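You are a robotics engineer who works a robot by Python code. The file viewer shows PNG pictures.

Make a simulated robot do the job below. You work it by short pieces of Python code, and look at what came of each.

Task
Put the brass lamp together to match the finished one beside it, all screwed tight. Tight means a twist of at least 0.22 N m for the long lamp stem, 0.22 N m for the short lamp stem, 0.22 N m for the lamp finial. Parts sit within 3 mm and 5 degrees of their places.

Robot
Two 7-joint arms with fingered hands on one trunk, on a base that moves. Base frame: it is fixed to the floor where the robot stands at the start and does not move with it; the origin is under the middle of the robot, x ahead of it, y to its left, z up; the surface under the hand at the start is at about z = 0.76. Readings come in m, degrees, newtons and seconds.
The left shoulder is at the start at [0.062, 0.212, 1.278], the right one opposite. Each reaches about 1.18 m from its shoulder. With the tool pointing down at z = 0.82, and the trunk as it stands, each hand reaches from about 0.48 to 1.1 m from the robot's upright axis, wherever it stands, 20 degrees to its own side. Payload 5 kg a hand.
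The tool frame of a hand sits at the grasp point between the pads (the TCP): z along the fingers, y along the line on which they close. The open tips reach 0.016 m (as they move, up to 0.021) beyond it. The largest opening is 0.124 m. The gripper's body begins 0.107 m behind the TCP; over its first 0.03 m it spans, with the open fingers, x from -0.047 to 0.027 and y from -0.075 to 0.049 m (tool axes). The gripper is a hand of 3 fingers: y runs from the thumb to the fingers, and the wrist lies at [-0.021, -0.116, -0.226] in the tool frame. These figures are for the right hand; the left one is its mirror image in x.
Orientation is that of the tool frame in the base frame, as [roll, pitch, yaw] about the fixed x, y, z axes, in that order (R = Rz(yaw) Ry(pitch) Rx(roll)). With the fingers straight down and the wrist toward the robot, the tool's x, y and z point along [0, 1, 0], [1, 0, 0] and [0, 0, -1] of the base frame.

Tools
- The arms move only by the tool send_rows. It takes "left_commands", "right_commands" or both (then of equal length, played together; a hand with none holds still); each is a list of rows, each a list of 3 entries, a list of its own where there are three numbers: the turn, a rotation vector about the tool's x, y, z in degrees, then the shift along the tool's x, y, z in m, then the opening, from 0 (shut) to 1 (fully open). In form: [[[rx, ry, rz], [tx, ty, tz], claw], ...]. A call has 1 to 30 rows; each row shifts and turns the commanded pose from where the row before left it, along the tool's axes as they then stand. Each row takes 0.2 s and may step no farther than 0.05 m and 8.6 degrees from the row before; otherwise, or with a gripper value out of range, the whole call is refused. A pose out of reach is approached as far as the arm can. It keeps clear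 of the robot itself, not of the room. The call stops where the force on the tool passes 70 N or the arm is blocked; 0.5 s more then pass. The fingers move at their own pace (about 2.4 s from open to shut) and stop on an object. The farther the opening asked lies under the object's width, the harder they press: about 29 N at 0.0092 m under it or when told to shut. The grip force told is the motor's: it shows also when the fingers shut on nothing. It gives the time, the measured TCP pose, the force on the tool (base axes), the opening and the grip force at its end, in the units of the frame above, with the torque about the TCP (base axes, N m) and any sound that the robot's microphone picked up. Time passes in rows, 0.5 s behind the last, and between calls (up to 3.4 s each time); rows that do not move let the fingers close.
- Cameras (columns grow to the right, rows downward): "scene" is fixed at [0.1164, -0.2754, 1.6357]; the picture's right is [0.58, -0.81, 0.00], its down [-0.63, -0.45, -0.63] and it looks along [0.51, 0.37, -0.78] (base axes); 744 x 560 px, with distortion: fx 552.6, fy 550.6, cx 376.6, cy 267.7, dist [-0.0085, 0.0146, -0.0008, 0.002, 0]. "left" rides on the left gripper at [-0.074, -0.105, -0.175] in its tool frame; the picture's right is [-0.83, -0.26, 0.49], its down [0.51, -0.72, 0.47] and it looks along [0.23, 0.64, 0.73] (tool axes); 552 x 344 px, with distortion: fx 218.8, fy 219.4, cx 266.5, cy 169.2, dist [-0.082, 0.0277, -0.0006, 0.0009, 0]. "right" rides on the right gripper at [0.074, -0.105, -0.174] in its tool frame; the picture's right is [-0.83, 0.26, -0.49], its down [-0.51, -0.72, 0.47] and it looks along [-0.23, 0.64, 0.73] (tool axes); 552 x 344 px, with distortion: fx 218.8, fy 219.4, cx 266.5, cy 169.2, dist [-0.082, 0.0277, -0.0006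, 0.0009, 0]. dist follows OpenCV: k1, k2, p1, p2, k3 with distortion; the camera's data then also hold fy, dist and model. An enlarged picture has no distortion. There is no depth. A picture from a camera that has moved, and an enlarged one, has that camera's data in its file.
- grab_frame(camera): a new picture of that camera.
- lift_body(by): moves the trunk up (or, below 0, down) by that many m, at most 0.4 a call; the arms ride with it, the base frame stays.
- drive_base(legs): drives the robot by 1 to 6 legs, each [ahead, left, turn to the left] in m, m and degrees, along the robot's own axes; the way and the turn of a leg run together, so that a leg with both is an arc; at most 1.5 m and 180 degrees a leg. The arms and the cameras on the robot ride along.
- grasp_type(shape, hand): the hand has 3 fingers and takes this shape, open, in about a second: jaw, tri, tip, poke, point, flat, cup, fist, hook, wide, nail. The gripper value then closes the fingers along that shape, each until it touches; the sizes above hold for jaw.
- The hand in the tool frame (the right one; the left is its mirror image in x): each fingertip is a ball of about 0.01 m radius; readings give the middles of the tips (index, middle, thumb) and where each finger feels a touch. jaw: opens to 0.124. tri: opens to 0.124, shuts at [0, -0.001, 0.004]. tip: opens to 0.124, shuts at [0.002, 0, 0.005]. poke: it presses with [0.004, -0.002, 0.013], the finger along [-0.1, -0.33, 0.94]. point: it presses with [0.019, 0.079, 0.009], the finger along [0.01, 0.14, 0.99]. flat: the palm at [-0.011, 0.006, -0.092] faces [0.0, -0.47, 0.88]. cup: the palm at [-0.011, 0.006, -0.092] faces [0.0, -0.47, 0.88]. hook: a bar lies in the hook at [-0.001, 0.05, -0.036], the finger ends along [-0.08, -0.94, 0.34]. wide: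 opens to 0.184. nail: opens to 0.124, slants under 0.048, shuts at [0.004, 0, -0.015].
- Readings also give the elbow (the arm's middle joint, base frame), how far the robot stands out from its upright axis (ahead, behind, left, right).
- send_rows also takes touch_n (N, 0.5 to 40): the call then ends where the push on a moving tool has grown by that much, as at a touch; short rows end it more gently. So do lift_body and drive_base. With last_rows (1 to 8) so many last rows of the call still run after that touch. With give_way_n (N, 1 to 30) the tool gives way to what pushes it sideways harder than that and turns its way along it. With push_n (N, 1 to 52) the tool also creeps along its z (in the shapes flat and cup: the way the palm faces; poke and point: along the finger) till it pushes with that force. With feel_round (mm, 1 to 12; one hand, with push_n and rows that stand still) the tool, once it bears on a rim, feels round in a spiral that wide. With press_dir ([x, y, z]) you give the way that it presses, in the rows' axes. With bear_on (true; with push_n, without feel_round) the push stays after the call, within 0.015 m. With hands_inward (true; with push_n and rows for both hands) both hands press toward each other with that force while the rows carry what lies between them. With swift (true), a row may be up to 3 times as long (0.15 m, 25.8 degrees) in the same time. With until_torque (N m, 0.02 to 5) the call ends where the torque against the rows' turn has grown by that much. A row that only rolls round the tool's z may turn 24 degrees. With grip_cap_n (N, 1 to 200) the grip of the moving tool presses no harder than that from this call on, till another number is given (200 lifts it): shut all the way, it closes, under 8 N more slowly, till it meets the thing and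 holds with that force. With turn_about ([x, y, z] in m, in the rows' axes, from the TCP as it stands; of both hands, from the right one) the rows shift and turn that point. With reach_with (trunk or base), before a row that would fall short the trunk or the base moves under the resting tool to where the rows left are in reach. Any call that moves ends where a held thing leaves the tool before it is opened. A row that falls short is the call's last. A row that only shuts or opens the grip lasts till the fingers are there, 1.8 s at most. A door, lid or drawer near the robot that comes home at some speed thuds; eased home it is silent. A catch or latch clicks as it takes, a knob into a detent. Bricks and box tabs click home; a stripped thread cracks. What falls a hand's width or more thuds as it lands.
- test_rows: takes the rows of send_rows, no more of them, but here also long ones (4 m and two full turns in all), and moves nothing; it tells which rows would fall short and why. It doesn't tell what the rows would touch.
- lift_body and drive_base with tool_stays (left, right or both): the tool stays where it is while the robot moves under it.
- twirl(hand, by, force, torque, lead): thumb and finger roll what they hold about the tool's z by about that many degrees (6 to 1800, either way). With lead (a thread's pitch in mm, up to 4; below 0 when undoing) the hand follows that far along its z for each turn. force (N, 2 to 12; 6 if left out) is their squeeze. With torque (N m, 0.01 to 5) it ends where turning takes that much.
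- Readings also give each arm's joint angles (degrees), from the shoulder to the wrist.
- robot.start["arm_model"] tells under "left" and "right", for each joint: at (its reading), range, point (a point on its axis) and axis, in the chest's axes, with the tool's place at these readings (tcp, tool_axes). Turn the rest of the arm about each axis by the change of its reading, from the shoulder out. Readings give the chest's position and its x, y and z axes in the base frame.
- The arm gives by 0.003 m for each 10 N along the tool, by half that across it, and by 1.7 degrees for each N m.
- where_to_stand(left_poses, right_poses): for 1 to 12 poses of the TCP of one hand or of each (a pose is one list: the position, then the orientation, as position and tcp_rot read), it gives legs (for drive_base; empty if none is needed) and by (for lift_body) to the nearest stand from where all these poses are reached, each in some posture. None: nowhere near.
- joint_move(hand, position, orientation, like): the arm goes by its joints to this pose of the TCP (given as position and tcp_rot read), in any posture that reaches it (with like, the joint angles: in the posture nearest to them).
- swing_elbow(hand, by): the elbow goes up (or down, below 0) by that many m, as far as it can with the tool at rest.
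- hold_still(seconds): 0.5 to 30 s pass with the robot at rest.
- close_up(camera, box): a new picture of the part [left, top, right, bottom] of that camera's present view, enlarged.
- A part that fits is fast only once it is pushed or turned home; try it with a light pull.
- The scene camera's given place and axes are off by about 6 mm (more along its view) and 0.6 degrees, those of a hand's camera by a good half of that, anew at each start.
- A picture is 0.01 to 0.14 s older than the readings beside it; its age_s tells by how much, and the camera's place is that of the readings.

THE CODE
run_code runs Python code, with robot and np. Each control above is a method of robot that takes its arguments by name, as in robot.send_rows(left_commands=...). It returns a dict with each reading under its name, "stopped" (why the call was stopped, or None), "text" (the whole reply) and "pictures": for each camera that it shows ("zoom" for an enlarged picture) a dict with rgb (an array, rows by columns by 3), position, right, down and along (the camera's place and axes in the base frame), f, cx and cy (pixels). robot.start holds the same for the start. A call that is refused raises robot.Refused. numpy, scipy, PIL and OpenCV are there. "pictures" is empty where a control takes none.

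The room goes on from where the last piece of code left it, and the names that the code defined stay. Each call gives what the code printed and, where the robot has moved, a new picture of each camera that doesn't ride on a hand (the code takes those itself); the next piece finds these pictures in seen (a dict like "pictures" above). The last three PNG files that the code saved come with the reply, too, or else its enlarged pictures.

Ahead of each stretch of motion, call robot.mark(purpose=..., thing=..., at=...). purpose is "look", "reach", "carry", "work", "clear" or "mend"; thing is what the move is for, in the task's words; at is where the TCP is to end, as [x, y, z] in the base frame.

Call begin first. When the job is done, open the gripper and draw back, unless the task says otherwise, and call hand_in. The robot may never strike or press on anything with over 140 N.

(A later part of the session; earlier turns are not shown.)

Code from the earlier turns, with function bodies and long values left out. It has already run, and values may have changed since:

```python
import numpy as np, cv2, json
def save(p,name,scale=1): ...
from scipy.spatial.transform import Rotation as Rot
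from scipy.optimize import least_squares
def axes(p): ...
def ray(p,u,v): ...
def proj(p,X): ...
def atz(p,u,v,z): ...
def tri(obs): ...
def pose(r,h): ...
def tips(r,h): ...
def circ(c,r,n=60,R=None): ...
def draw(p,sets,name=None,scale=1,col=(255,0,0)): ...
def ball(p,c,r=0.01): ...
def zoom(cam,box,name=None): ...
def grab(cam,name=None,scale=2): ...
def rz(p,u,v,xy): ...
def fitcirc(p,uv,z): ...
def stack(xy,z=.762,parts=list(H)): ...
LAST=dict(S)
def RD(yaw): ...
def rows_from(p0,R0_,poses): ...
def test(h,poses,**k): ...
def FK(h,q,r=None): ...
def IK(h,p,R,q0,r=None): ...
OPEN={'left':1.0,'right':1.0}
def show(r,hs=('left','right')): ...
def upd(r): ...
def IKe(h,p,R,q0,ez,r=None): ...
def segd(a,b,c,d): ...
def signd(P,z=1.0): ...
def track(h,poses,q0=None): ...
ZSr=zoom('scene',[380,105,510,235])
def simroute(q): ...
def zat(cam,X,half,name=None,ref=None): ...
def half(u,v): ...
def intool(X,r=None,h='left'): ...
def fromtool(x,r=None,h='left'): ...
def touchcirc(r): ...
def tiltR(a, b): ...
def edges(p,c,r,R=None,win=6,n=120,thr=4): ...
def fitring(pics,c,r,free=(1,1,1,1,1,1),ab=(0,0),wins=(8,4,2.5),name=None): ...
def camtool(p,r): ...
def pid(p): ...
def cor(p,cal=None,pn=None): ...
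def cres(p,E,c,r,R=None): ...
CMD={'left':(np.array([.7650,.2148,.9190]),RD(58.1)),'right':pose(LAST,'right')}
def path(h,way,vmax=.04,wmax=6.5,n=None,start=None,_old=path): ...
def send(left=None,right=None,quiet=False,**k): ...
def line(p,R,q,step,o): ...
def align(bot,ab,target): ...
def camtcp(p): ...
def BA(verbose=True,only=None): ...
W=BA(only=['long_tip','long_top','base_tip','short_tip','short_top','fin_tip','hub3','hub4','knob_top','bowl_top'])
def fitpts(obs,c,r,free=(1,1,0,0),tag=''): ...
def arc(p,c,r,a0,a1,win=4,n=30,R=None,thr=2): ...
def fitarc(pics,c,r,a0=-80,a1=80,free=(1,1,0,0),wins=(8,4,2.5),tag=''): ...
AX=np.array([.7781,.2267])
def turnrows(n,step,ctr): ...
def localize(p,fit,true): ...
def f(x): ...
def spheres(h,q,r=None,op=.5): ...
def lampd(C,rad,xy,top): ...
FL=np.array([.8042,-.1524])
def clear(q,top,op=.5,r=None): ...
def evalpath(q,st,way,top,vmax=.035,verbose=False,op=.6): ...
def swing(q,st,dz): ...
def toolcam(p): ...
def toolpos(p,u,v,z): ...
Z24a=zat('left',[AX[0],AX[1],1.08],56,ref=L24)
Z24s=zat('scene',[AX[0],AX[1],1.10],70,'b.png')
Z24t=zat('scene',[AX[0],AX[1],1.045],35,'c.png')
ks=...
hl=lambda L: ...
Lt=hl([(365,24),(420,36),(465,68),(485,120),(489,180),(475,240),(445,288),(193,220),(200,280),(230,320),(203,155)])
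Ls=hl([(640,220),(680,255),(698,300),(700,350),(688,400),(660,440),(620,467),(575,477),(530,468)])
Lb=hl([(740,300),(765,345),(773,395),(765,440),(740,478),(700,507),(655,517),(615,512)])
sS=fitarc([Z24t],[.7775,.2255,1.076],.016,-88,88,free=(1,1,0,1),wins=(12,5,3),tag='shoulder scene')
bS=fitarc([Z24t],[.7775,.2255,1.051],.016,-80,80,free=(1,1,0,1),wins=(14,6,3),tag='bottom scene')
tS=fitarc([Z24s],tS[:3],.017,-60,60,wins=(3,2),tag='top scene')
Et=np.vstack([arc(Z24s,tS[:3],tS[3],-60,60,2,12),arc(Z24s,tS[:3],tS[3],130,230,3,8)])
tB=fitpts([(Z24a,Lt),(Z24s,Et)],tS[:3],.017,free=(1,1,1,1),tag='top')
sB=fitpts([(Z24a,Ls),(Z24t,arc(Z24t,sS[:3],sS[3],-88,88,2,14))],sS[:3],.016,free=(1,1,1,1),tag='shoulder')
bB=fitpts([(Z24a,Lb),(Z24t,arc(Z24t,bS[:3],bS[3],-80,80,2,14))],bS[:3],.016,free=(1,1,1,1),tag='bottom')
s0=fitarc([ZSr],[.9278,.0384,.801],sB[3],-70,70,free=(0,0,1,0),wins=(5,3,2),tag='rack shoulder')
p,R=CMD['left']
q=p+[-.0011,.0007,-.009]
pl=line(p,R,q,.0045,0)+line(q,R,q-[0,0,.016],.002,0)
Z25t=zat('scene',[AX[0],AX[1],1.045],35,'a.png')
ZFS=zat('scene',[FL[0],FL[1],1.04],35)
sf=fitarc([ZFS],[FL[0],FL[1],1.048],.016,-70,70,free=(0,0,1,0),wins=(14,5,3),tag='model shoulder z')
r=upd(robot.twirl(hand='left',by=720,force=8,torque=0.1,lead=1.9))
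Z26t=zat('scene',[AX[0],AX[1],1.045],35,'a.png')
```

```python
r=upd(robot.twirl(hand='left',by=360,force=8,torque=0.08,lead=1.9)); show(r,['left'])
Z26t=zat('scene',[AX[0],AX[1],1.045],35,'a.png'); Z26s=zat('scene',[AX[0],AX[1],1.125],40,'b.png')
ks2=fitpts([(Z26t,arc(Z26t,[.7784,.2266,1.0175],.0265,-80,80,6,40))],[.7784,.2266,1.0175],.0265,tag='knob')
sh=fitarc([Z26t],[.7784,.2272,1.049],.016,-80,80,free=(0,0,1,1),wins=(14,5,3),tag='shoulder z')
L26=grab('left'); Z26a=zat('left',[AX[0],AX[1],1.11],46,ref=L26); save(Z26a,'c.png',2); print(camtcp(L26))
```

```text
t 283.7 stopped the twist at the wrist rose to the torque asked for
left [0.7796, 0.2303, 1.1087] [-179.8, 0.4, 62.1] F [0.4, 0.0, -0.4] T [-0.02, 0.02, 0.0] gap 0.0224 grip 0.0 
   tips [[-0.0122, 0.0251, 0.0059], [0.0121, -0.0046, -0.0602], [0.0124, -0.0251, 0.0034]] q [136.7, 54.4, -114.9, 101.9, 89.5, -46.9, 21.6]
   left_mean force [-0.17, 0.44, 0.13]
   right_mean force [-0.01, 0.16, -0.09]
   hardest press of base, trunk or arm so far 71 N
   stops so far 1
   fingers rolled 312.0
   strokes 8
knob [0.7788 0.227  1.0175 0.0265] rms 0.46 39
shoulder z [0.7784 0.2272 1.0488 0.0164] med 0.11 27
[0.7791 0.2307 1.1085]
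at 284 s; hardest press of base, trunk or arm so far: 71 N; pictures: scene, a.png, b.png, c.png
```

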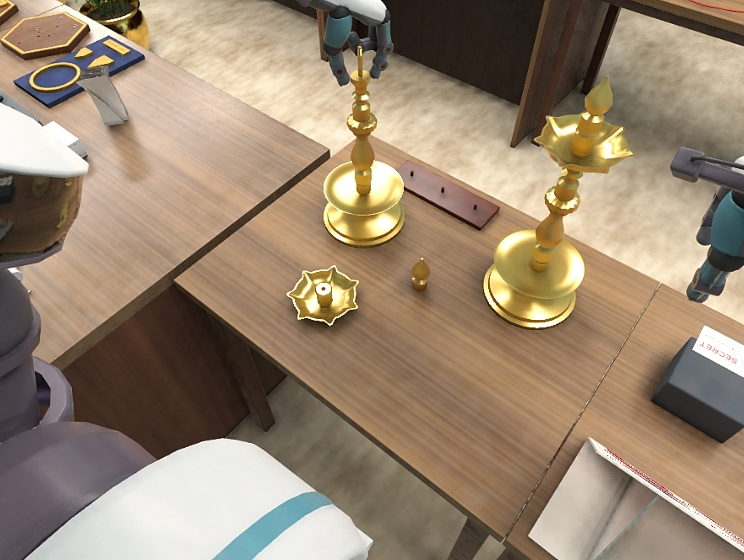

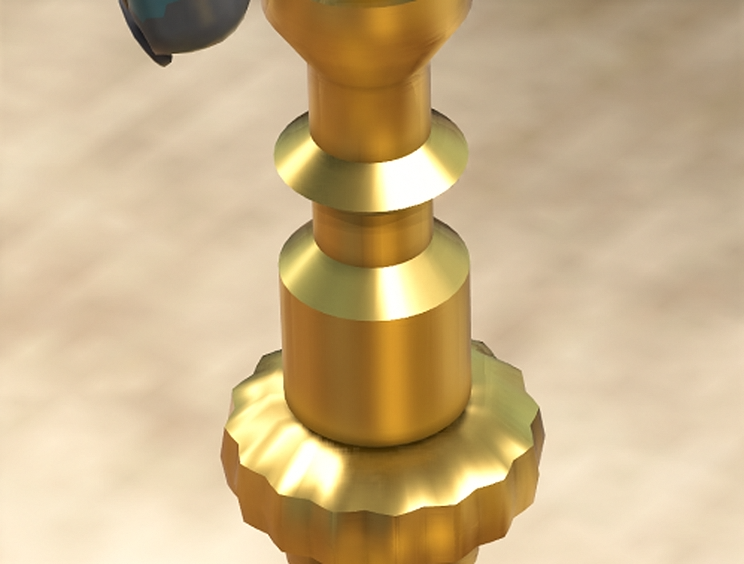

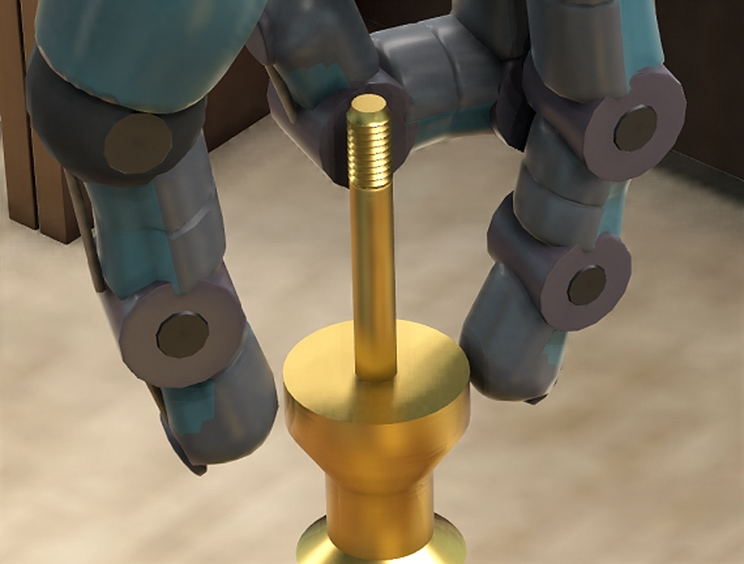

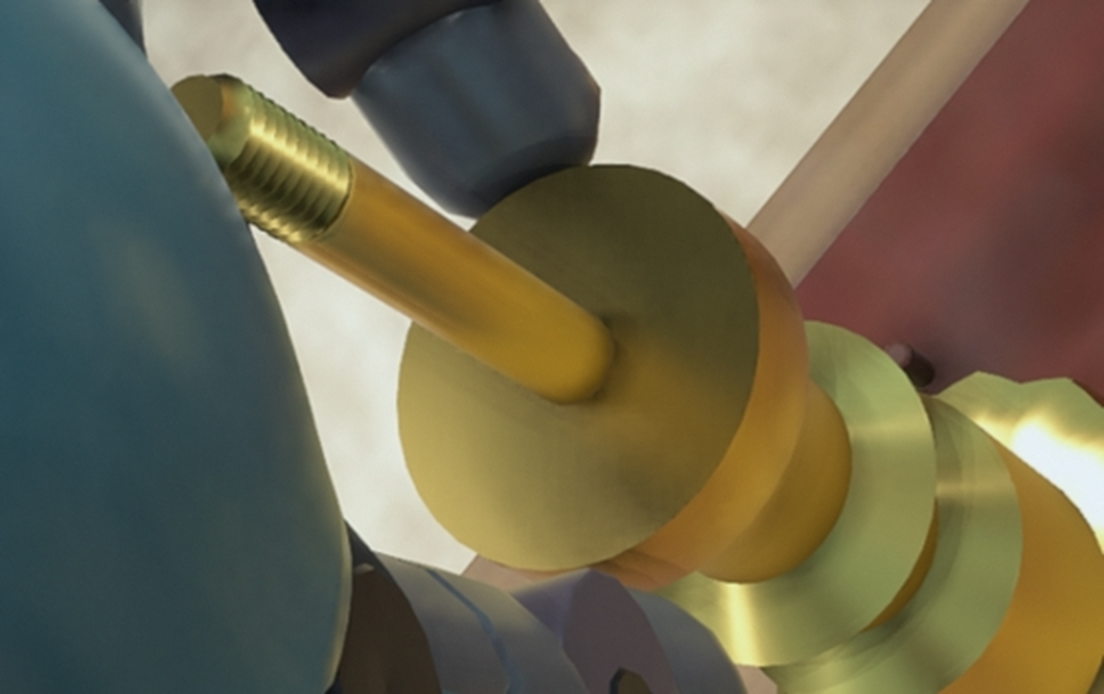

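```python
sT=toolpos(Z26a,*half(578,366),1.1086-1.1075); print(sT)
AX=np.array([.7784,.2272]); R=RD(62.1)
t=np.array([AX[0],AX[1],0])-R@[sT[0],sT[1],0]
CMD['left']=(np.array([t[0],t[1],1.1086]),R); OPEN['left']=.31; print(t)
p=np.array([AX[0],AX[1],1.1070])-R@[-.0028,-.0005,0]; print(p-CMD['left'][0]); assert np.linalg.norm(p-CMD['left'][0])<.004
r=send(left=[(p,R,.31),(p,R,0),(p,R,0),(p,R,0)],grip_cap_n=200)
assert r['left_touch'][0] is not None and r['left_touch'][2] is not None and r['left_finger_gap']>.024
pl=[(p,R,0)]*3+turnrows(27,2.5,AX)
print([ (q.round(0),P[3].round(2)) for q,e,P in track('left',pl)][-1])
r=send(left=pl,push_n=12,until_torque=0.3)
Z27t=zat('scene',[AX[0],AX[1],1.045],35,'a.png')
ks2=fitpts([(Z27t,arc(Z27t,[.7784,.2266,1.0175],.0265,-80,80,6,40))],[.7784,.2266,1.0175],.0265,tag='knob')
sh=fitarc([Z27t],[.7784,.2272,1.049],.016,-80,80,free=(0,0,1,1),wins=(14,5,3),tag='shoulder z')
```

```text
[-0.0043 -0.0004  0.0011]
[0.7807 0.2308 0.    ]
[-0.0006 -0.0014 -0.0016]
left read-cmd mm [-0.4 -0.2 -1.7] deg [-0.26  0.36  0.1 ]
t 285.9 stopped None
left [0.7798, 0.2292, 1.1053] [-179.8, 0.4, 62.2] F [-0.8, 2.0, -0.4] T [-0.03, -0.02, 0.04] gap 0.0248 grip 28.7 
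   tips [[-0.0022, 0.0234, 0.0048], [0.0131, -0.0038, -0.0694], [-0.0002, -0.0242, 0.0043]] q [136.6, 54.3, -114.9, 102.1, 89.0, -46.7, 22.1]
   left_mean force [-0.08, 1.59, 0.17]
   left_touch [[-0.0026, 0.0175, 0.0051], None, [-0.0015, -0.017, 0.0038]]
   right_mean force [-0.19, 0.15, -0.09]
   left joints allow a turn about the tool's z of [180.0, -160.0]
   hardest press of base, trunk or arm so far 71 N
   stops so far 1
(array([121.,  46., -97.,  77., 130., -76., -69.]), array([0.41, 0.53, 1.33]))
left read-cmd mm [-0.8  2.8 -1.7] deg [-0.33 -0.39 36.1 ]
t 292.0 stopped stopped in row 17 (left hand): the torque grew by the amount asked; the commanded pose is now the measured one
left [0.7803, 0.2292, 1.1053] [179.6, -0.3, 30.7] F [-1.8, 0.2, -0.1] T [-0.05, 0.01, 0.27] gap 0.0256 grip 29.2 
   tips [[-0.0022, 0.0234, 0.0048], [0.0132, -0.0029, -0.0714], [-0.0014, -0.0245, 0.0036]] q [126.2, 53.9, -102.4, 91.9, 113.8, -53.6, -28.1]
   left_touch [[-0.0011, 0.0172, 0.0055], None, [-0.0018, -0.0158, 0.0032]]
   left joints allow a turn about the tool's z of [140.0, -190.0]
   hardest press of base, trunk or arm so far 71 N
   stops so far 1
   stopped in row 17 (left hand) the torque grew by the amount asked; the commanded pose is now the measured one
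knob [0.7787 0.2268 1.0175 0.0265] rms 0.45 36
shoulder z [0.7784 0.2272 1.0485 0.0163] med 0.07 29
at 292 s; hardest press of base, trunk or arm so far: 71 N; pictures: scene, a.png
```

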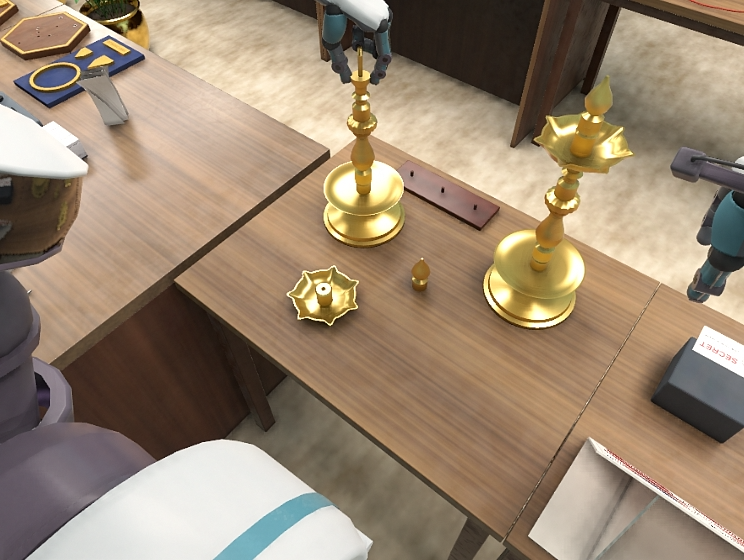

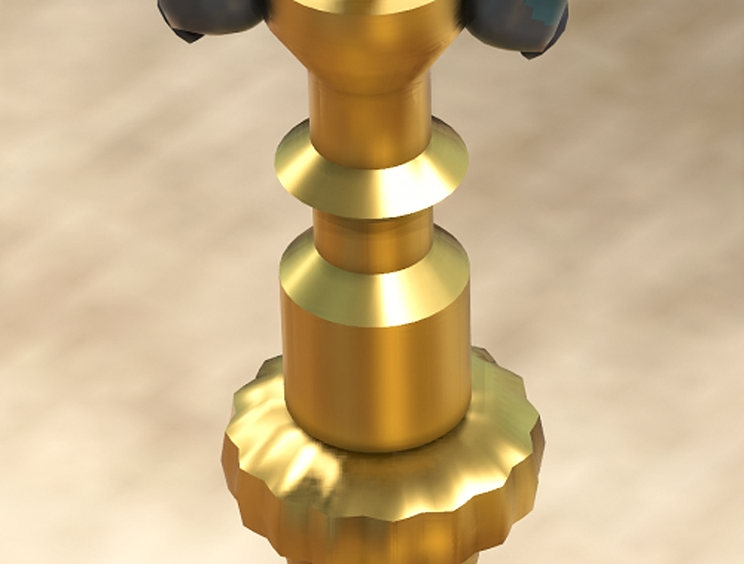

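```python
r=send(left=turnrows(4,2.0,AX),until_torque=0.08)
Z27t=zat('scene',[AX[0],AX[1],1.045],35,'a.png')
ZFB=zat('scene',[FL[0],FL[1],1.14],62,'b.png')
```

```text
left read-cmd mm [ 0.6 -0.8 -0.6] deg [-0.18 -0.09  8.7 ]
t 292.7 stopped stopped in row 2 (left hand): the torque grew by the amount asked; the commanded pose is now the measured one
left [0.7812, 0.2281, 1.1047] [179.4, -0.3, 31.4] F [-0.7, -0.8, 0.5] T [-0.04, -0.07, 0.35] gap 0.0255 grip 29.7 
   tips [[-0.005, 0.0227, 0.0048], [0.0132, -0.0029, -0.0714], [-0.0016, -0.0237, 0.0022]] q [126.2, 54.1, -102.5, 92.2, 113.3, -53.2, -27.2]
   left_touch [[-0.0035, 0.0168, 0.0054], None, [-0.0019, -0.0155, 0.0029]]
   left joints allow a turn about the tool's z of [140.0, -190.0]
   hardest press of base, trunk or arm so far 71 N
   stops so far 1
   stopped in row 2 (left hand) the torque grew by the amount asked; the commanded pose is now the measured one
at 293 s; hardest press of base, trunk or arm so far: 71 N; pictures: scene, a.png, b.png
```

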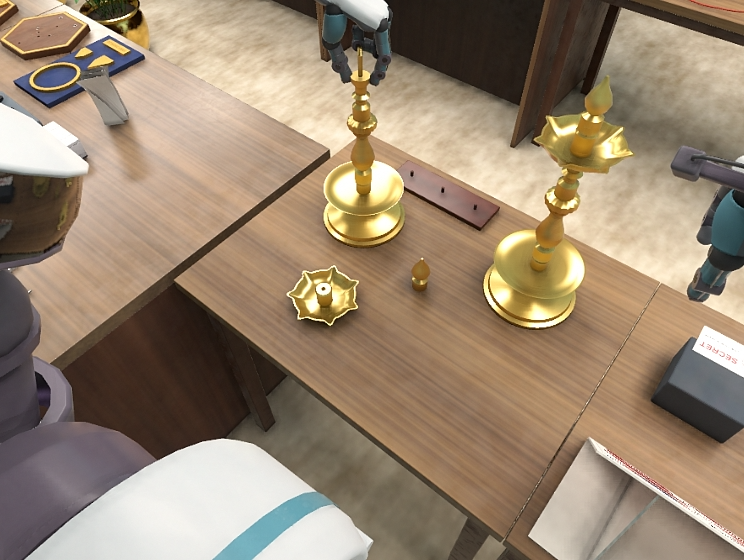

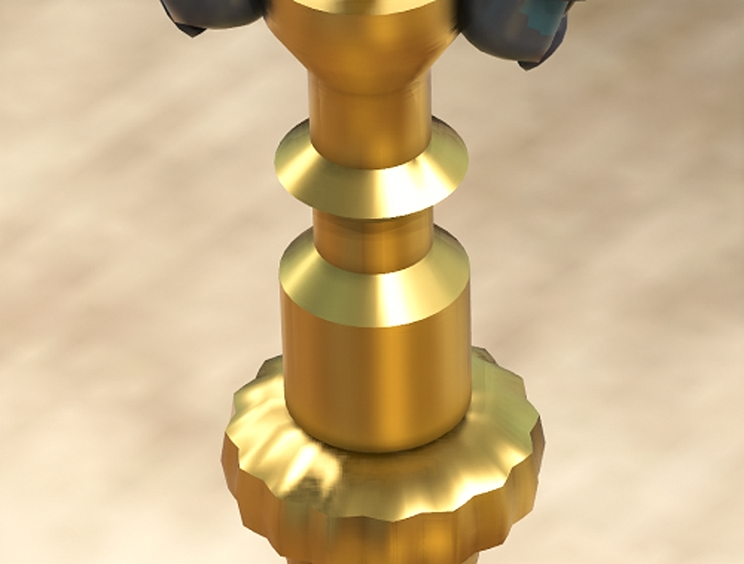

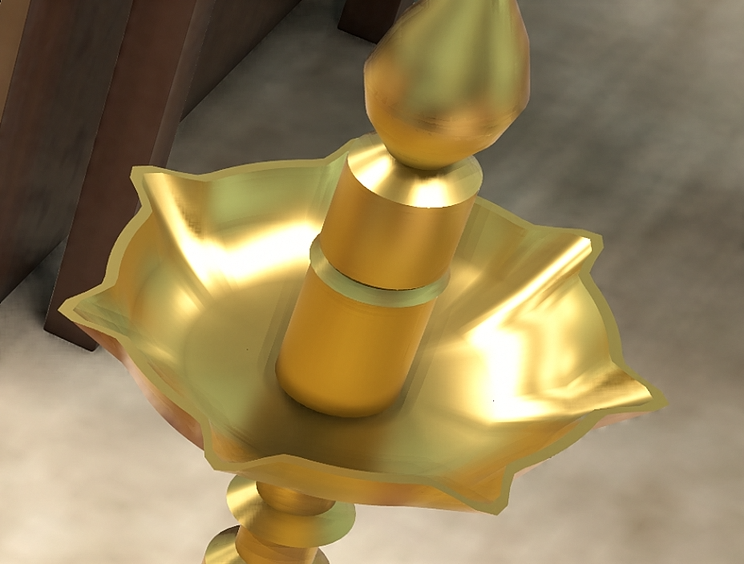

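```python
def spout(P,c):
    a=np.array([np.arctan2(x[1]-c[1],x[0]-c[0]) for x in P]); return np.degrees(np.angle(np.exp(7j*a).mean()))/7, abs(np.exp(7j*a).mean())
Pf=[atz(cor(ZFB),*uv,1.131) for uv in[(132,166),(59,306),(214,468),(497,515),(666,404),(602,236)]]
Pb=[W['bowl_t%d'%i] for i in range(1,8)]; Bo=W['bowl_top']
sf_,sb_=spout(Pf,FL),spout(Pb,Bo); print(sf_,sb_,[round(np.linalg.norm(x[:2]-FL),3) for x in Pf])
dl=(sf_[0]-sb_[0]+25.7)%51.43-25.7; 
if dl>15: dl-=51.43
yawB=58-dl; print('turn',dl,'pick yaw',yawB)
CMD['left']=(np.array([.7807,.2287,1.1052]),RD(31.2)); p,R=CMD['left']
robot.mark(purpose='clear',thing='short lamp stem',at=[float(p[0]),float(p[1]),1.185])
r=send(left=[(p,R,.38)],quiet=True)
Rb=RD(yawB); hubT=np.array([.0038,.002,0]); pre=np.array([Bo[0],Bo[1],.86])-Rb@hubT
way=[(p+[0,0,.04],R,.38),(p+[-.002,0,.082],RD(33),.42),([.70,.205,1.19],RD(45),.7),([.58,.165,1.06],RD(yawB-8),1),([pre[0],pre[1],.91],Rb,1),(pre,Rb,1)]
evalpath(np.array(LAST['left_joint angles']),CMD['left'],way,1.1,vmax=.04)
pl=path('left',way,vmax=.04); print(len(pl),test('left',pl)['text'].split('\n')[0])
print(np.array([P[3] for q,e,P in track('left',pl)]).max(0))
robot.mark(purpose='reach',thing='lamp oil bowl',at=[float(pre[0]),float(pre[1]),.795])
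r=send(left=pl,quiet=True)
r=upd(robot.grasp_type(shape='jaw',hand='left')); show(r,['left']); OPEN['left']=1.0; print(r['left_elbow'])
L28=grab('left'); Z28a=zat('left',Bo,70,ref=L28); draw(cor(Z28a),[Bo]+Pb,'a.png',2); print(camtcp(L28),CMD['left'][0])
Z28s=zat('scene',[AX[0],AX[1],1.125],40,'b.png')
```

```text
(np.float64(21.149514522901296), np.float64(0.9988365446512748)) (np.float64(22.342049422490494), np.float64(0.9981064135370377)) [np.float64(0.072), np.float64(0.072), np.float64(0.072), np.float64(0.073), np.float64(0.071), np.float64(0.072)]
turn -1.192534899589198 pick yaw 59.1925348995892
left read-cmd mm [ 0.4 -0.6 -0.4] deg [-0.19 -0.46 -0.5 ]
  own 0.071 18 other 0.227 22 low 1.018 err 0.0 q [ 109.   61. -115.  131.   34.  -47.   62.] elbow [0.32 0.62 1.25]
17 every row is in reach
[0.365  0.6331 1.387 ]
left read-cmd mm [ 2.5  2.7 -3.1] deg [-0.19 -0.12 -0.39]
t 299.5 stopped None
left [0.5537, 0.1561, 0.8571] [179.8, 0.1, 58.7] F [0.9, -0.3, 0.2] T [0.0, 0.04, 0.02] gap 0.1188 grip 0.0 
   tips [[-0.009, 0.069, 0.0046], [0.0166, 0.0625, 0.0052], [-0.0004, -0.072, 0.0021]] q [110.1, 61.4, -116.8, 130.4, 33.9, -45.2, 61.8]
   hardest press of base, trunk or arm so far 71 N
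   stops so far 1
[0.3166, 0.6169, 1.2578]
[0.5536 0.1566 0.8573] [0.5513 0.1536 0.86  ]
at 300 s; hardest press of base, trunk or arm so far: 71 N; pictures: scene, a.png, b.png
```

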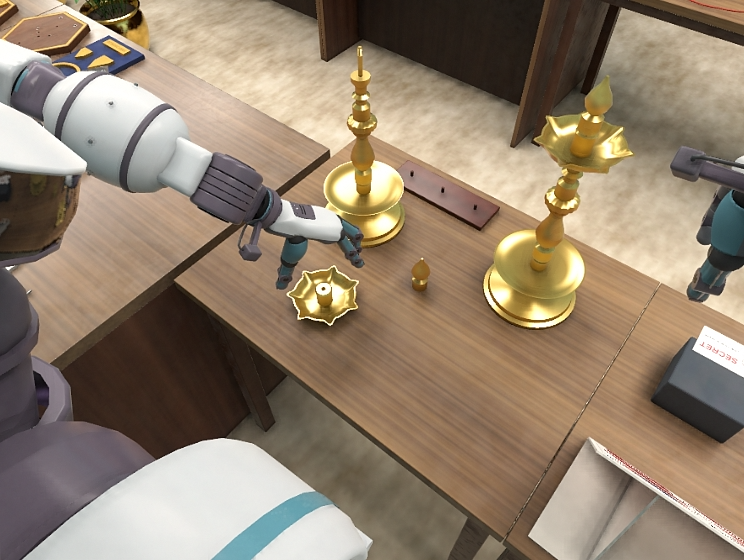

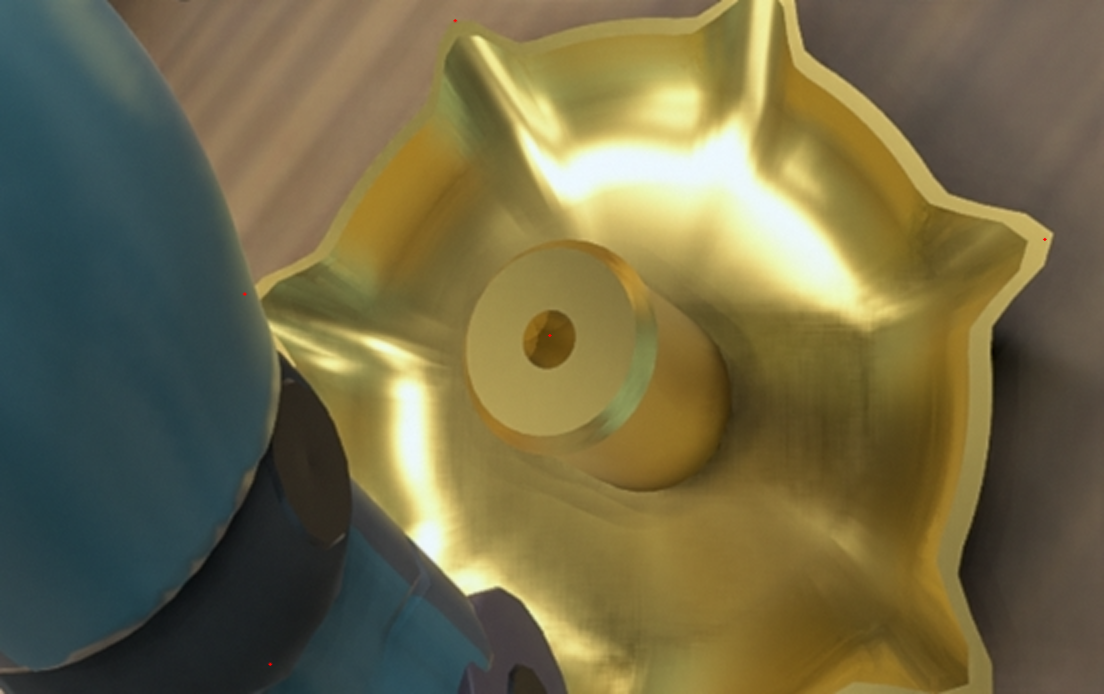

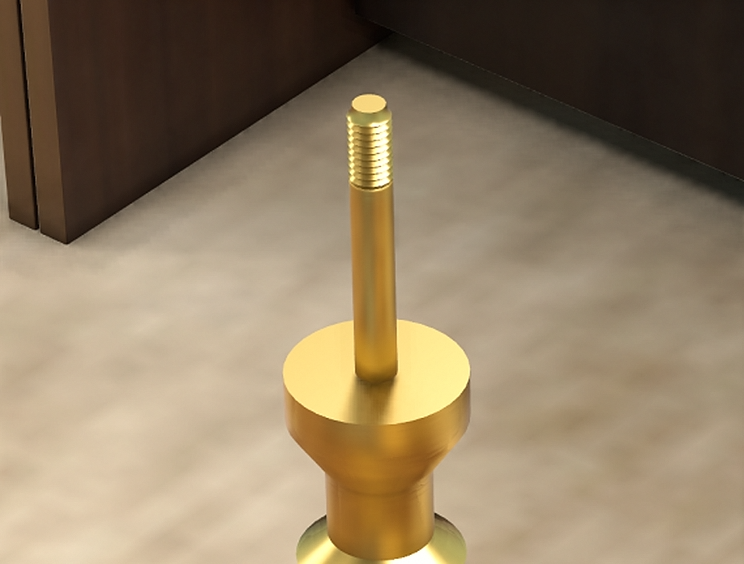

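```python
Rnow=Rot.from_euler('xyz',[179.85,.05,58.75],degrees=True).as_matrix()
bT=toolpos(Z28a,*half(549,339),.8573-Bo[2]); print(bT,Rnow.T@(Bo-[.5537,.1563,.8573]))
CMD['left']=(np.array([.5537,.1562,.8573]),Rnow); Rb=RD(58.75)
g=np.array([Bo[0],Bo[1],.7950])-Rb@hubT
pl=[(a,b,.36) for a,b,c in path('left',[(g,Rb,.36)],n=8)]
r=send(left=pl+[(g,Rb,0),(g,Rb,0)],grip_cap_n=25)
L29=grab('left'); Z29a=zat('left',Bo,70,ref=L29); draw(cor(Z29a),[Bo]+Pb,'a.png',2); print(camtcp(L29),CMD['left'][0])
Z29s=zoom('scene',[270,250,380,335],'b.png'); GB=dict(LAST)
if all(t is not None for t in r.get('left_touch',[None])): print(touchcirc(r))
```

```text
[0.0003 0.0008 0.0561] [0.0004 0.0012 0.0561]
left read-cmd mm [ 0.1 -2.  -0.6] deg [-0.19 -0.12 -0.05]
t 303.2 stopped None
left [0.5514, 0.1517, 0.7944] [179.8, 0.1, 58.7] F [-0.7, -1.0, 0.0] T [0.0, 0.0, -0.02] gap 0.0211 grip 17.0 
   tips [[-0.0085, 0.0166, 0.0036], [0.0157, 0.02, 0.0048], [-0.0001, -0.0204, 0.003]] q [104.1, 58.8, -117.7, 126.6, 25.2, -43.1, 66.8]
   left_mean force [0.19, -0.1, 0.44]
   left_touch [[-0.0036, 0.0109, 0.0039], [0.0127, 0.0149, 0.0044], [0.0017, -0.0133, 0.0027]]
   right_mean force [0.15, -0.07, 0.18]
   left joints allow a turn about the tool's z of [30.0, -120.0]
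   hardest press of base, trunk or arm so far 71 N
   stops so far 1
[0.5509 0.1525 0.7945] [0.5513 0.1537 0.795 ]
(array([0.0076, 0.0007]), np.float64(0.01513947399015213))
at 303 s; hardest press of base, trunk or arm so far: 71 N; pictures: scene, a.png, b.png
```

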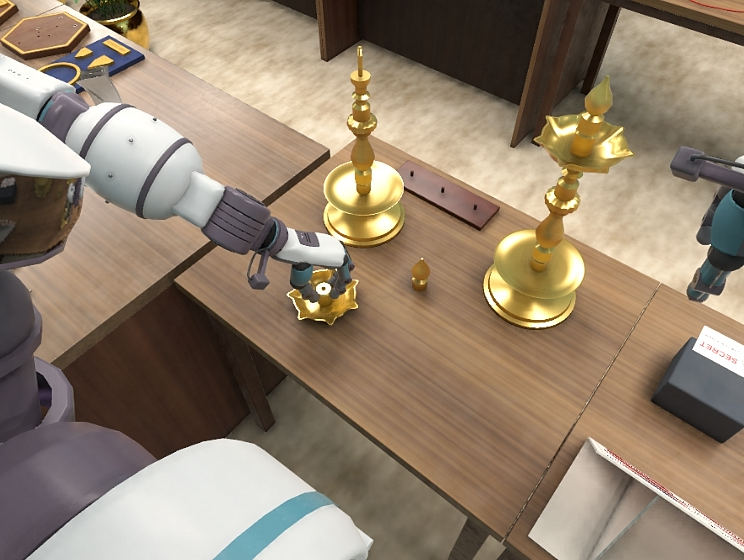

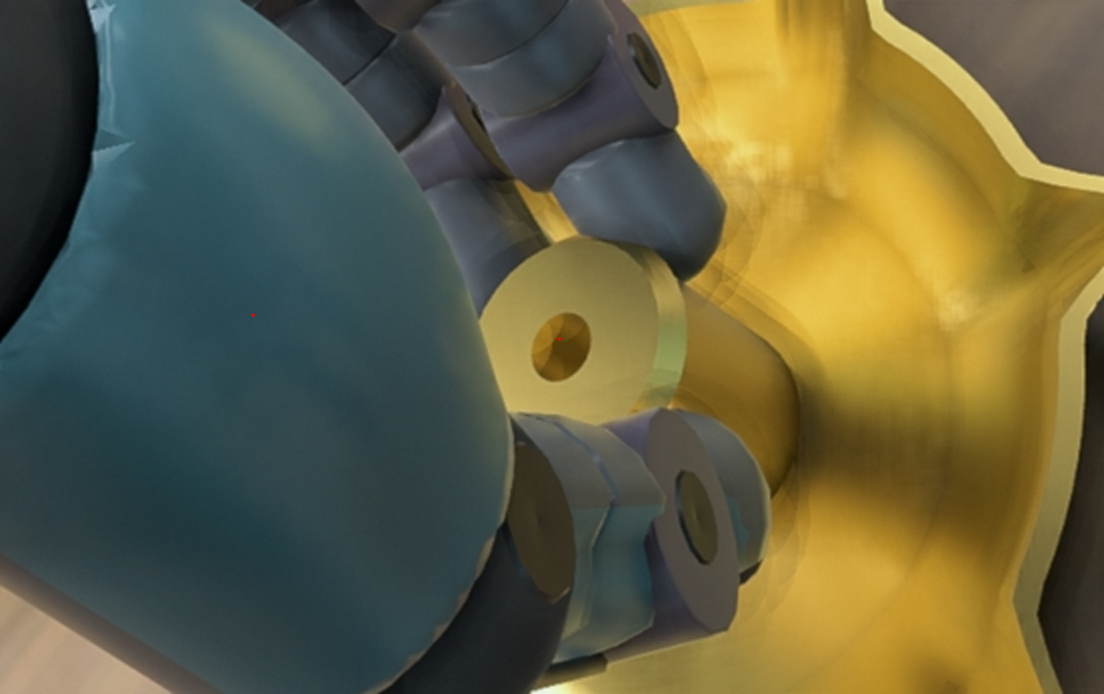

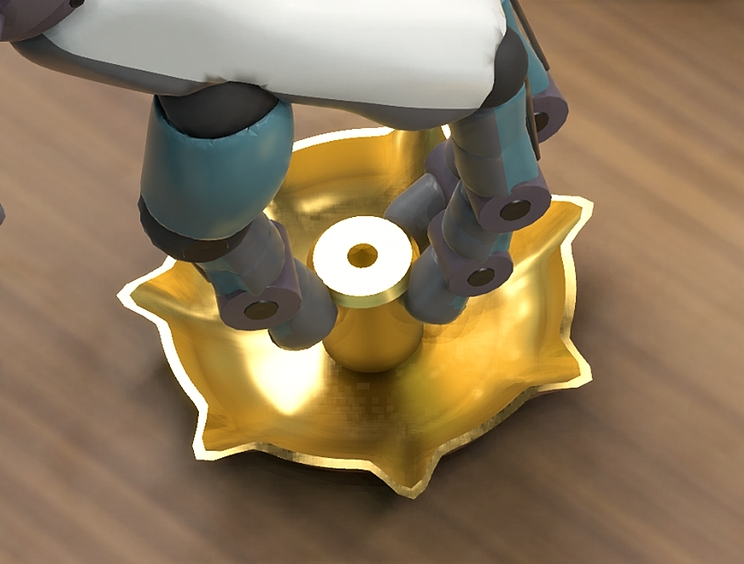

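```python
bT=toolpos(Z29a,*half(561.5,346.5),.7945-Bo[2]); print(bT)
CMD['left']=(np.array([.5512,.1525,.7946]),Rot.from_euler('xyz',[179.87,.03,58.72],degrees=True).as_matrix()); p,R=CMD['left']
SB=atz(cor(Z28s),376.5,371,1.1072); ST=atz(cor(Z28s),369,103,1.1587); print(SB,ST)
Rp=RD(58.2); pre=np.array([AX[0],AX[1],1.2025])-Rp@[.0046,.002,0]
way=[(p+[.002,.001,.05],R,0),([.59,.166,1.05],Rp,0),([.66,.188,1.2],Rp,0),(pre+[-.03,-.01,.018],Rp,0),(pre,Rp,0)]
evalpath(np.array(LAST['left_joint angles']),CMD['left'],way,1.16)
pl=path('left',way,vmax=.035); print(len(pl),test('left',pl)['text'].split('\n')[0])
print(min(lampd(np.array([a[0]+[0,0,-.012]+.05*np.array([np.cos(t),np.sin(t),0]) for t in np.linspace(0,6.3,24)]),.024,AX,1.105)[0] for a in pl))
robot.mark(purpose='carry',thing='lamp oil bowl',at=[float(pre[0]),float(pre[1]),1.141])
r=send(left=pl+[pl[-1]]*2); print(r['left_elbow'])
L30=grab('left','c.png'); Z30a=zat('left',fromtool([.004,.002,.01]),110,ref=L30); save(Z30a,'a.png',2); print(camtcp(L30))
Z30s=zat('scene',[AX[0],AX[1],1.17],60,'b.png')
```

```text
[ 0.0049  0.0006 -0.0067]
[0.7785 0.2276 1.1072] [0.7794 0.2284 1.1587]
  own 0.068 18 other 0.228 22 low 0.964 err 0.0 q [ 137.   55. -104.   99.   96.  -57.   14.] elbow [0.34 0.58 1.39]
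18 every row is in reach
0.07073055111469292
left read-cmd mm [-0.8 -1.9  0.3] deg [ 0.03 -0.14  0.1 ]
t 307.4 stopped None
left [0.7735, 0.2224, 1.2028] [179.9, -0.1, 58.3] F [0.3, -0.3, -3.6] T [-0.02, 0.01, -0.04] gap 0.0188 grip 24.8 
   tips [[-0.009, 0.0159, 0.0036], [0.015, 0.0198, 0.0046], [-0.0011, -0.0199, 0.0026]] q [138.1, 54.5, -105.2, 99.8, 96.0, -56.5, 14.4]
   left_mean force [0.41, 0.0, -3.73]
   left_touch [[-0.0048, 0.0111, 0.0048], [0.0118, 0.0137, 0.0053], [0.0, -0.0121, 0.0028]]
   right_mean force [0.21, 0.07, 0.12]
   left joints allow a turn about the tool's z of [160.0, -180.0]
   hardest press of base, trunk or arm so far 71 N
   stops so far 1
[0.3412, 0.5806, 1.3995]
[0.7725 0.2227 1.2026]
at 307 s; hardest press of base, trunk or arm so far: 71 N; pictures: scene, c.png, a.png, b.png
```

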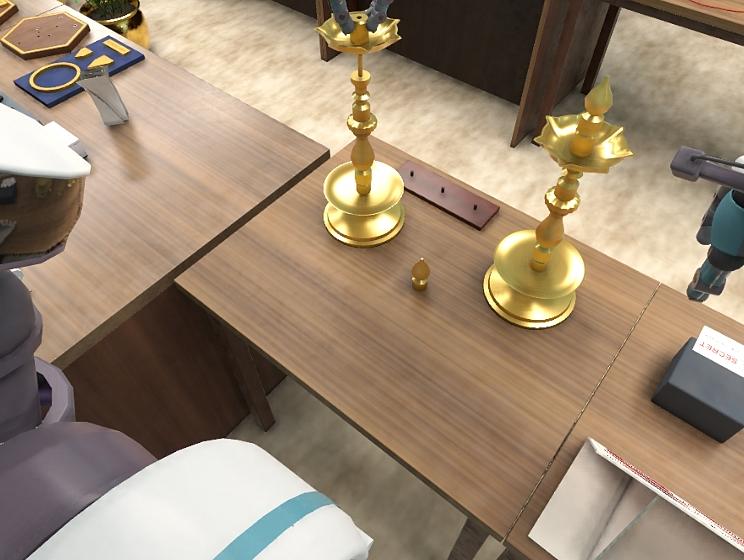

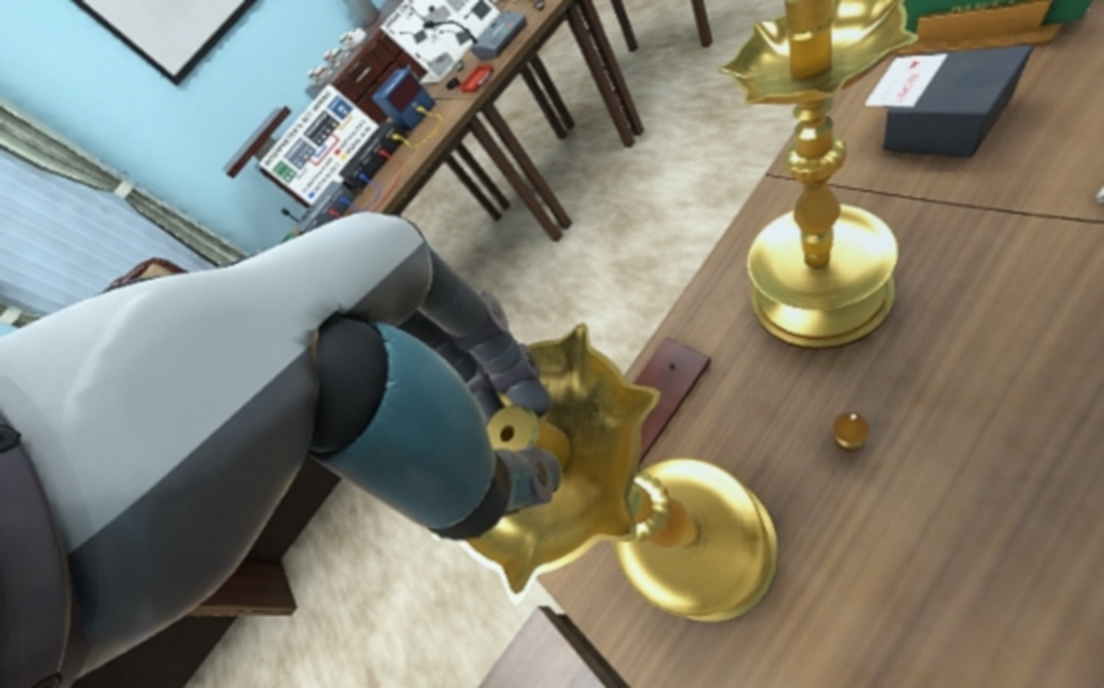

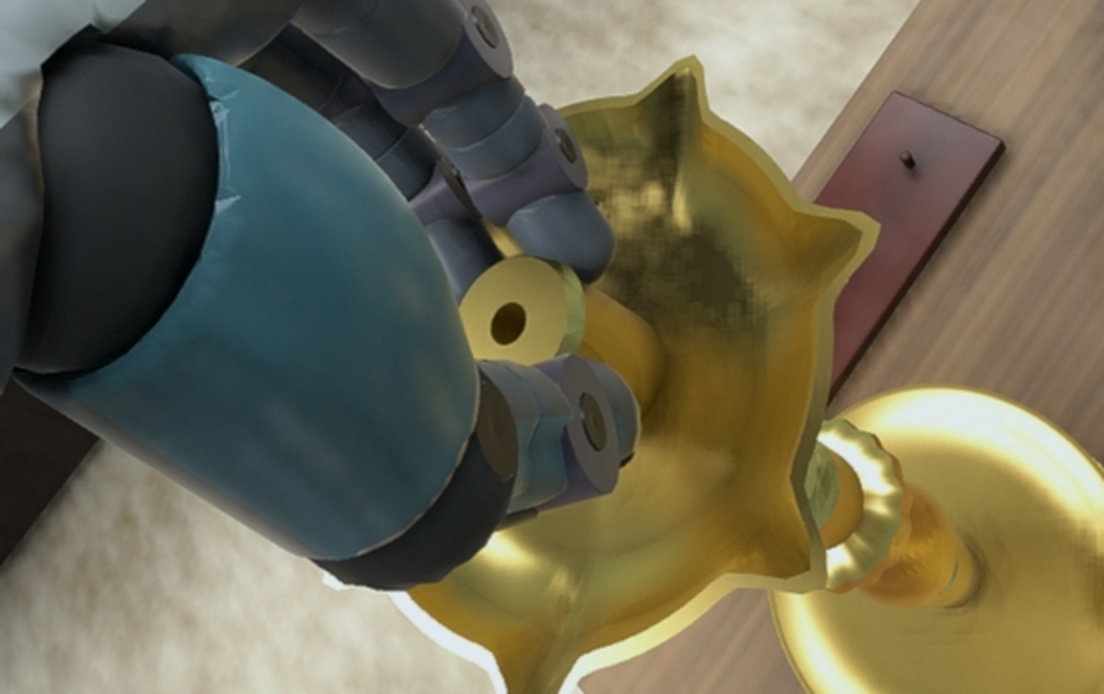

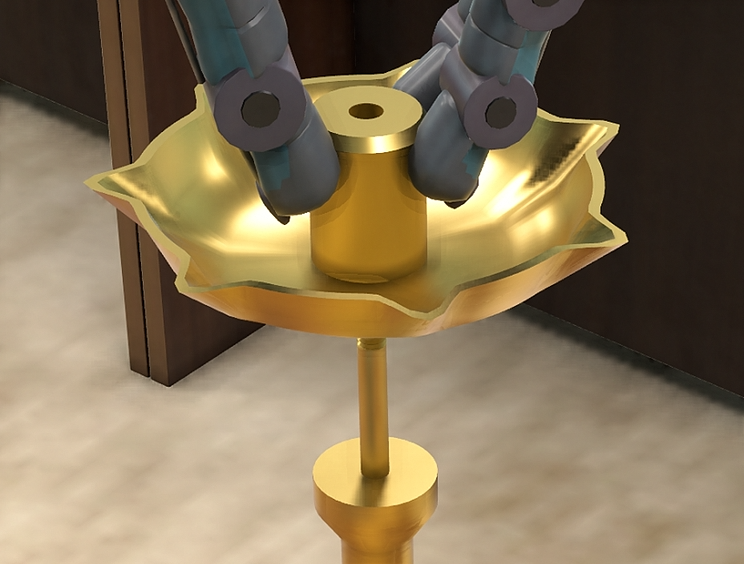

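```python
Z30k=zat('left',[AX[0],AX[1],1.0],30,ref=L30)
rl=fitring([zat('left',[AX[0],AX[1],.8526],55,ref=L30)],[.7786,.2269,.8526],.0822,free=(1,1,0,0,0,0),wins=(10,5,3))
draw(cor(Z30k),[circ([.7784,.2266,1.0175],.0271),circ([.7784,.2272,1.0485],.016)],'a.png',2)
print([(np.round(np.linalg.norm((x-Bo)[:2]),4),np.round((x-Bo)[2],4)) for x in Pb])
obsS=[(84,183),(175,286),(427,319),(628,240),(619,124),(196,85)]
obsL=hl([(693,54),(880,225),(826,590)])
def bowlpts(x):
    Rt=tiltR(x[3],x[4]); a=np.radians(x[5]+np.arange(7)*360/7)
    return x[:3]+np.c_[.0718*np.cos(a),.0718*np.sin(a),-.0183+0*a]@Rt.T
def fitbowl(wL,zprior):
    def f(x):
        P=bowlpts(x); r=[]
        for p_,obs,hole,w in((Z30s,obsS,(366,111),1),(Z30a,obsL,half(508,323),wL)):
            for uv in obs:
                o,d=ray(cor(p_),*uv); e=np.cross(P-o,d); r.append(e[np.linalg.norm(e,axis=1).argmin()]*1000*w)
            o,d=ray(cor(p_),*hole); r.append(np.cross(x[:3]-o,d)*3000*w)
        r.append([(x[2]-1.2093)/zprior]); return np.concatenate(r)
    o=least_squares(f,np.r_[.778,.227,1.209,0,0,22],x_scale=[1e-3]*3+[1e-2]*2+[1],loss='soft_l1',f_scale=.7); x=o.x
    bot=x[:3]-tiltR(x[3],x[4])[:,2]*.0406; print(x[:3],np.degrees(x[3:5]),x[5],'rms',o.fun.std().round(2),'bottom',bot); return x,bot
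fitbowl(0,.0003); fitbowl(1,.01)
```

```text
ring c [0.7768 0.2236 0.8526] r 0.0822 tilt deg [0. 0.] n 42 med 0.27
[(np.float64(0.0719), np.float64(-0.0174)), (np.float64(0.0701), np.float64(-0.0212)), (np.float64(0.071), np.float64(-0.0202)), (np.float64(0.072), np.float64(-0.0187)), (np.float64(0.0719), np.float64(-0.0174)), (np.float64(0.0718), np.float64(-0.0185)), (np.float64(0.0722), np.float64(-0.0192))]
[0.7768 0.2264 1.2093] [2.7107 1.8129] 23.05125002592738 rms 0.36 bottom [0.7749 0.2251 1.1688]
[0.7768 0.2267 1.2091] [2.5802 1.7342] 22.92681906875221 rms 0.48 bottom [0.775  0.2255 1.1685]
at 307 s; hardest press of base, trunk or arm so far: 71 N; pictures: a.png
```

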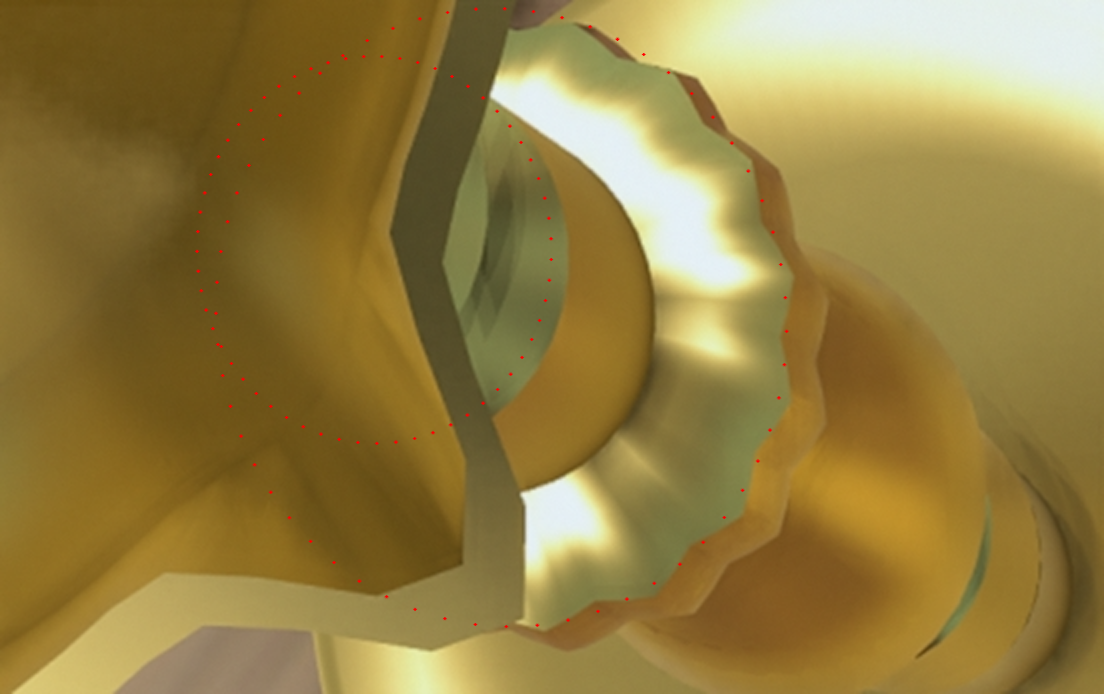

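```python
a=fitpts([(Z30k,hl([(497,101),(530,140),(557,190),(569,255),(560,320),(535,375),(500,410)]))],[.7784,.2272,1.0485],.016,tag='shoulder')
b=fitpts([(Z30k,hl([(577,22),(676,74),(752,160),(793,275),(790,400),(742,516),(655,596),(546,630)]))],[.7784,.2266,1.0175],.0271,tag='knob')
d=((np.array([.7784,.2272,1.0485])-a[:3])+(np.array([.7782,.2266,1.0175])-b[:3]))/2
localize(Z30a,[0,0,0],d)
xb,bot=fitbowl(1,.0015)
for z in(1.1587,1.1593,1.160): print(atz(cor(Z28s),369,103,z))
ZFt=zat('scene',[FL[0],FL[1],1.15],35); hb=fitarc([ZFt],[FL[0],FL[1],1.145],.0162,-60,60,free=(0,0,1,0),wins=(8,4,2.5),tag='model bowl hub lip')
print(atz(cor(Z30s),376,473,1.1072))
```

```text
shoulder [0.7768 0.2269 1.0485 0.016 ] rms 0.08 7
knob [0.7773 0.2264 1.0175 0.0271] rms 0.06 8
shift mm [1.3 0.3 0. ]
[0.7778 0.2271 1.2087] [2.6331 1.7513] 23.031487198213053 rms 0.41 bottom [0.776  0.2259 1.1681]
[0.7794 0.2284 1.1587]
[0.7785 0.2277 1.1593]
[0.7776 0.227  1.16  ]
model bowl hub lip [ 0.8042 -0.1524  1.1455  0.0162] med 0.09 30
[0.7782 0.2271 1.1072]
at 307 s; hardest press of base, trunk or arm so far: 71 N; pictures: 295_zoom.png
```

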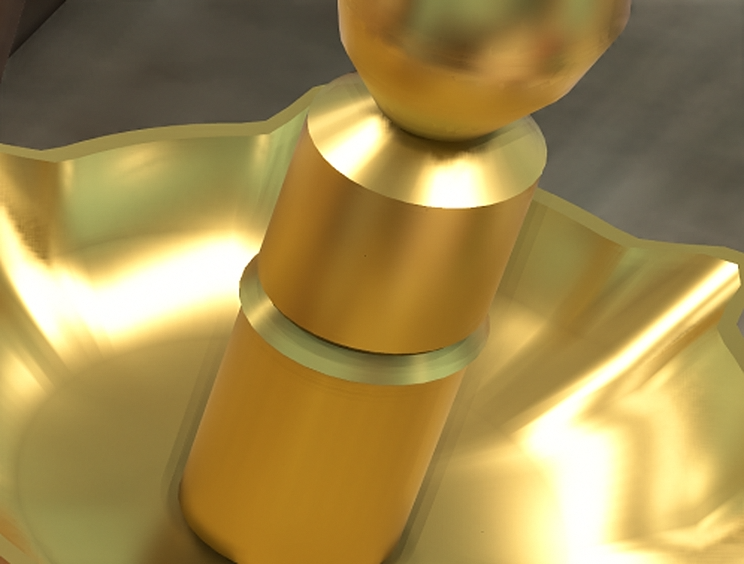

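```python
CMD['left']=(np.array([.7737,.2230,1.2025]),Rot.from_euler('xyz',[179.93,-.07,58.28],degrees=True).as_matrix())
ST=np.array([.7785,.2276,1.1593])
p1,R1_=align(bot,xb[3:5],ST+[0,0,.004])
pl=path('left',[(p1,R1_,0)],n=3)+line(p1,R1_,p1-[0,0,.012],.003,0)+line(p1-[0,0,.012],R1_,p1-[0,0,.061],.005,0)
r=send(left=pl,touch_n=5)
Z31s=zat('scene',[AX[0],AX[1],1.135],60,'a.png')
```

```text
left read-cmd mm [-0.8  0.6 57.2] deg [-0.34 -0.28 -0.04]
t 309.6 stopped stopped in row 8 (left hand): the force on the tool changed by as much as was asked; the commanded pose now lies on the row's line, as far along as the tool got
left [0.7738, 0.2243, 1.1936] [178.2, -2.8, 58.3] F [-0.1, -0.5, -1.7] T [-0.02, -0.01, 0.05] gap 0.0192 grip 25.4 
   tips [[-0.009, 0.0159, 0.0036], [0.015, 0.0198, 0.0046], [-0.0015, -0.0197, 0.0035]] q [137.7, 55.4, -105.6, 102.2, 91.3, -54.9, 16.4]
   left_touch [[-0.0049, 0.0123, 0.0038], [0.013, 0.0143, 0.0037], [0.0005, -0.0124, 0.0029]]
   left joints allow a turn about the tool's z of [170.0, -170.0]
   hardest press of base, trunk or arm so far 71 N
   stops so far 1
   stopped in row 8 (left hand) the force on the tool changed by as much as was asked; the commanded pose now lies on the row's line, as far along as the tool got
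at 310 s; hardest press of base, trunk or arm so far: 71 N; pictures: scene, a.png
```

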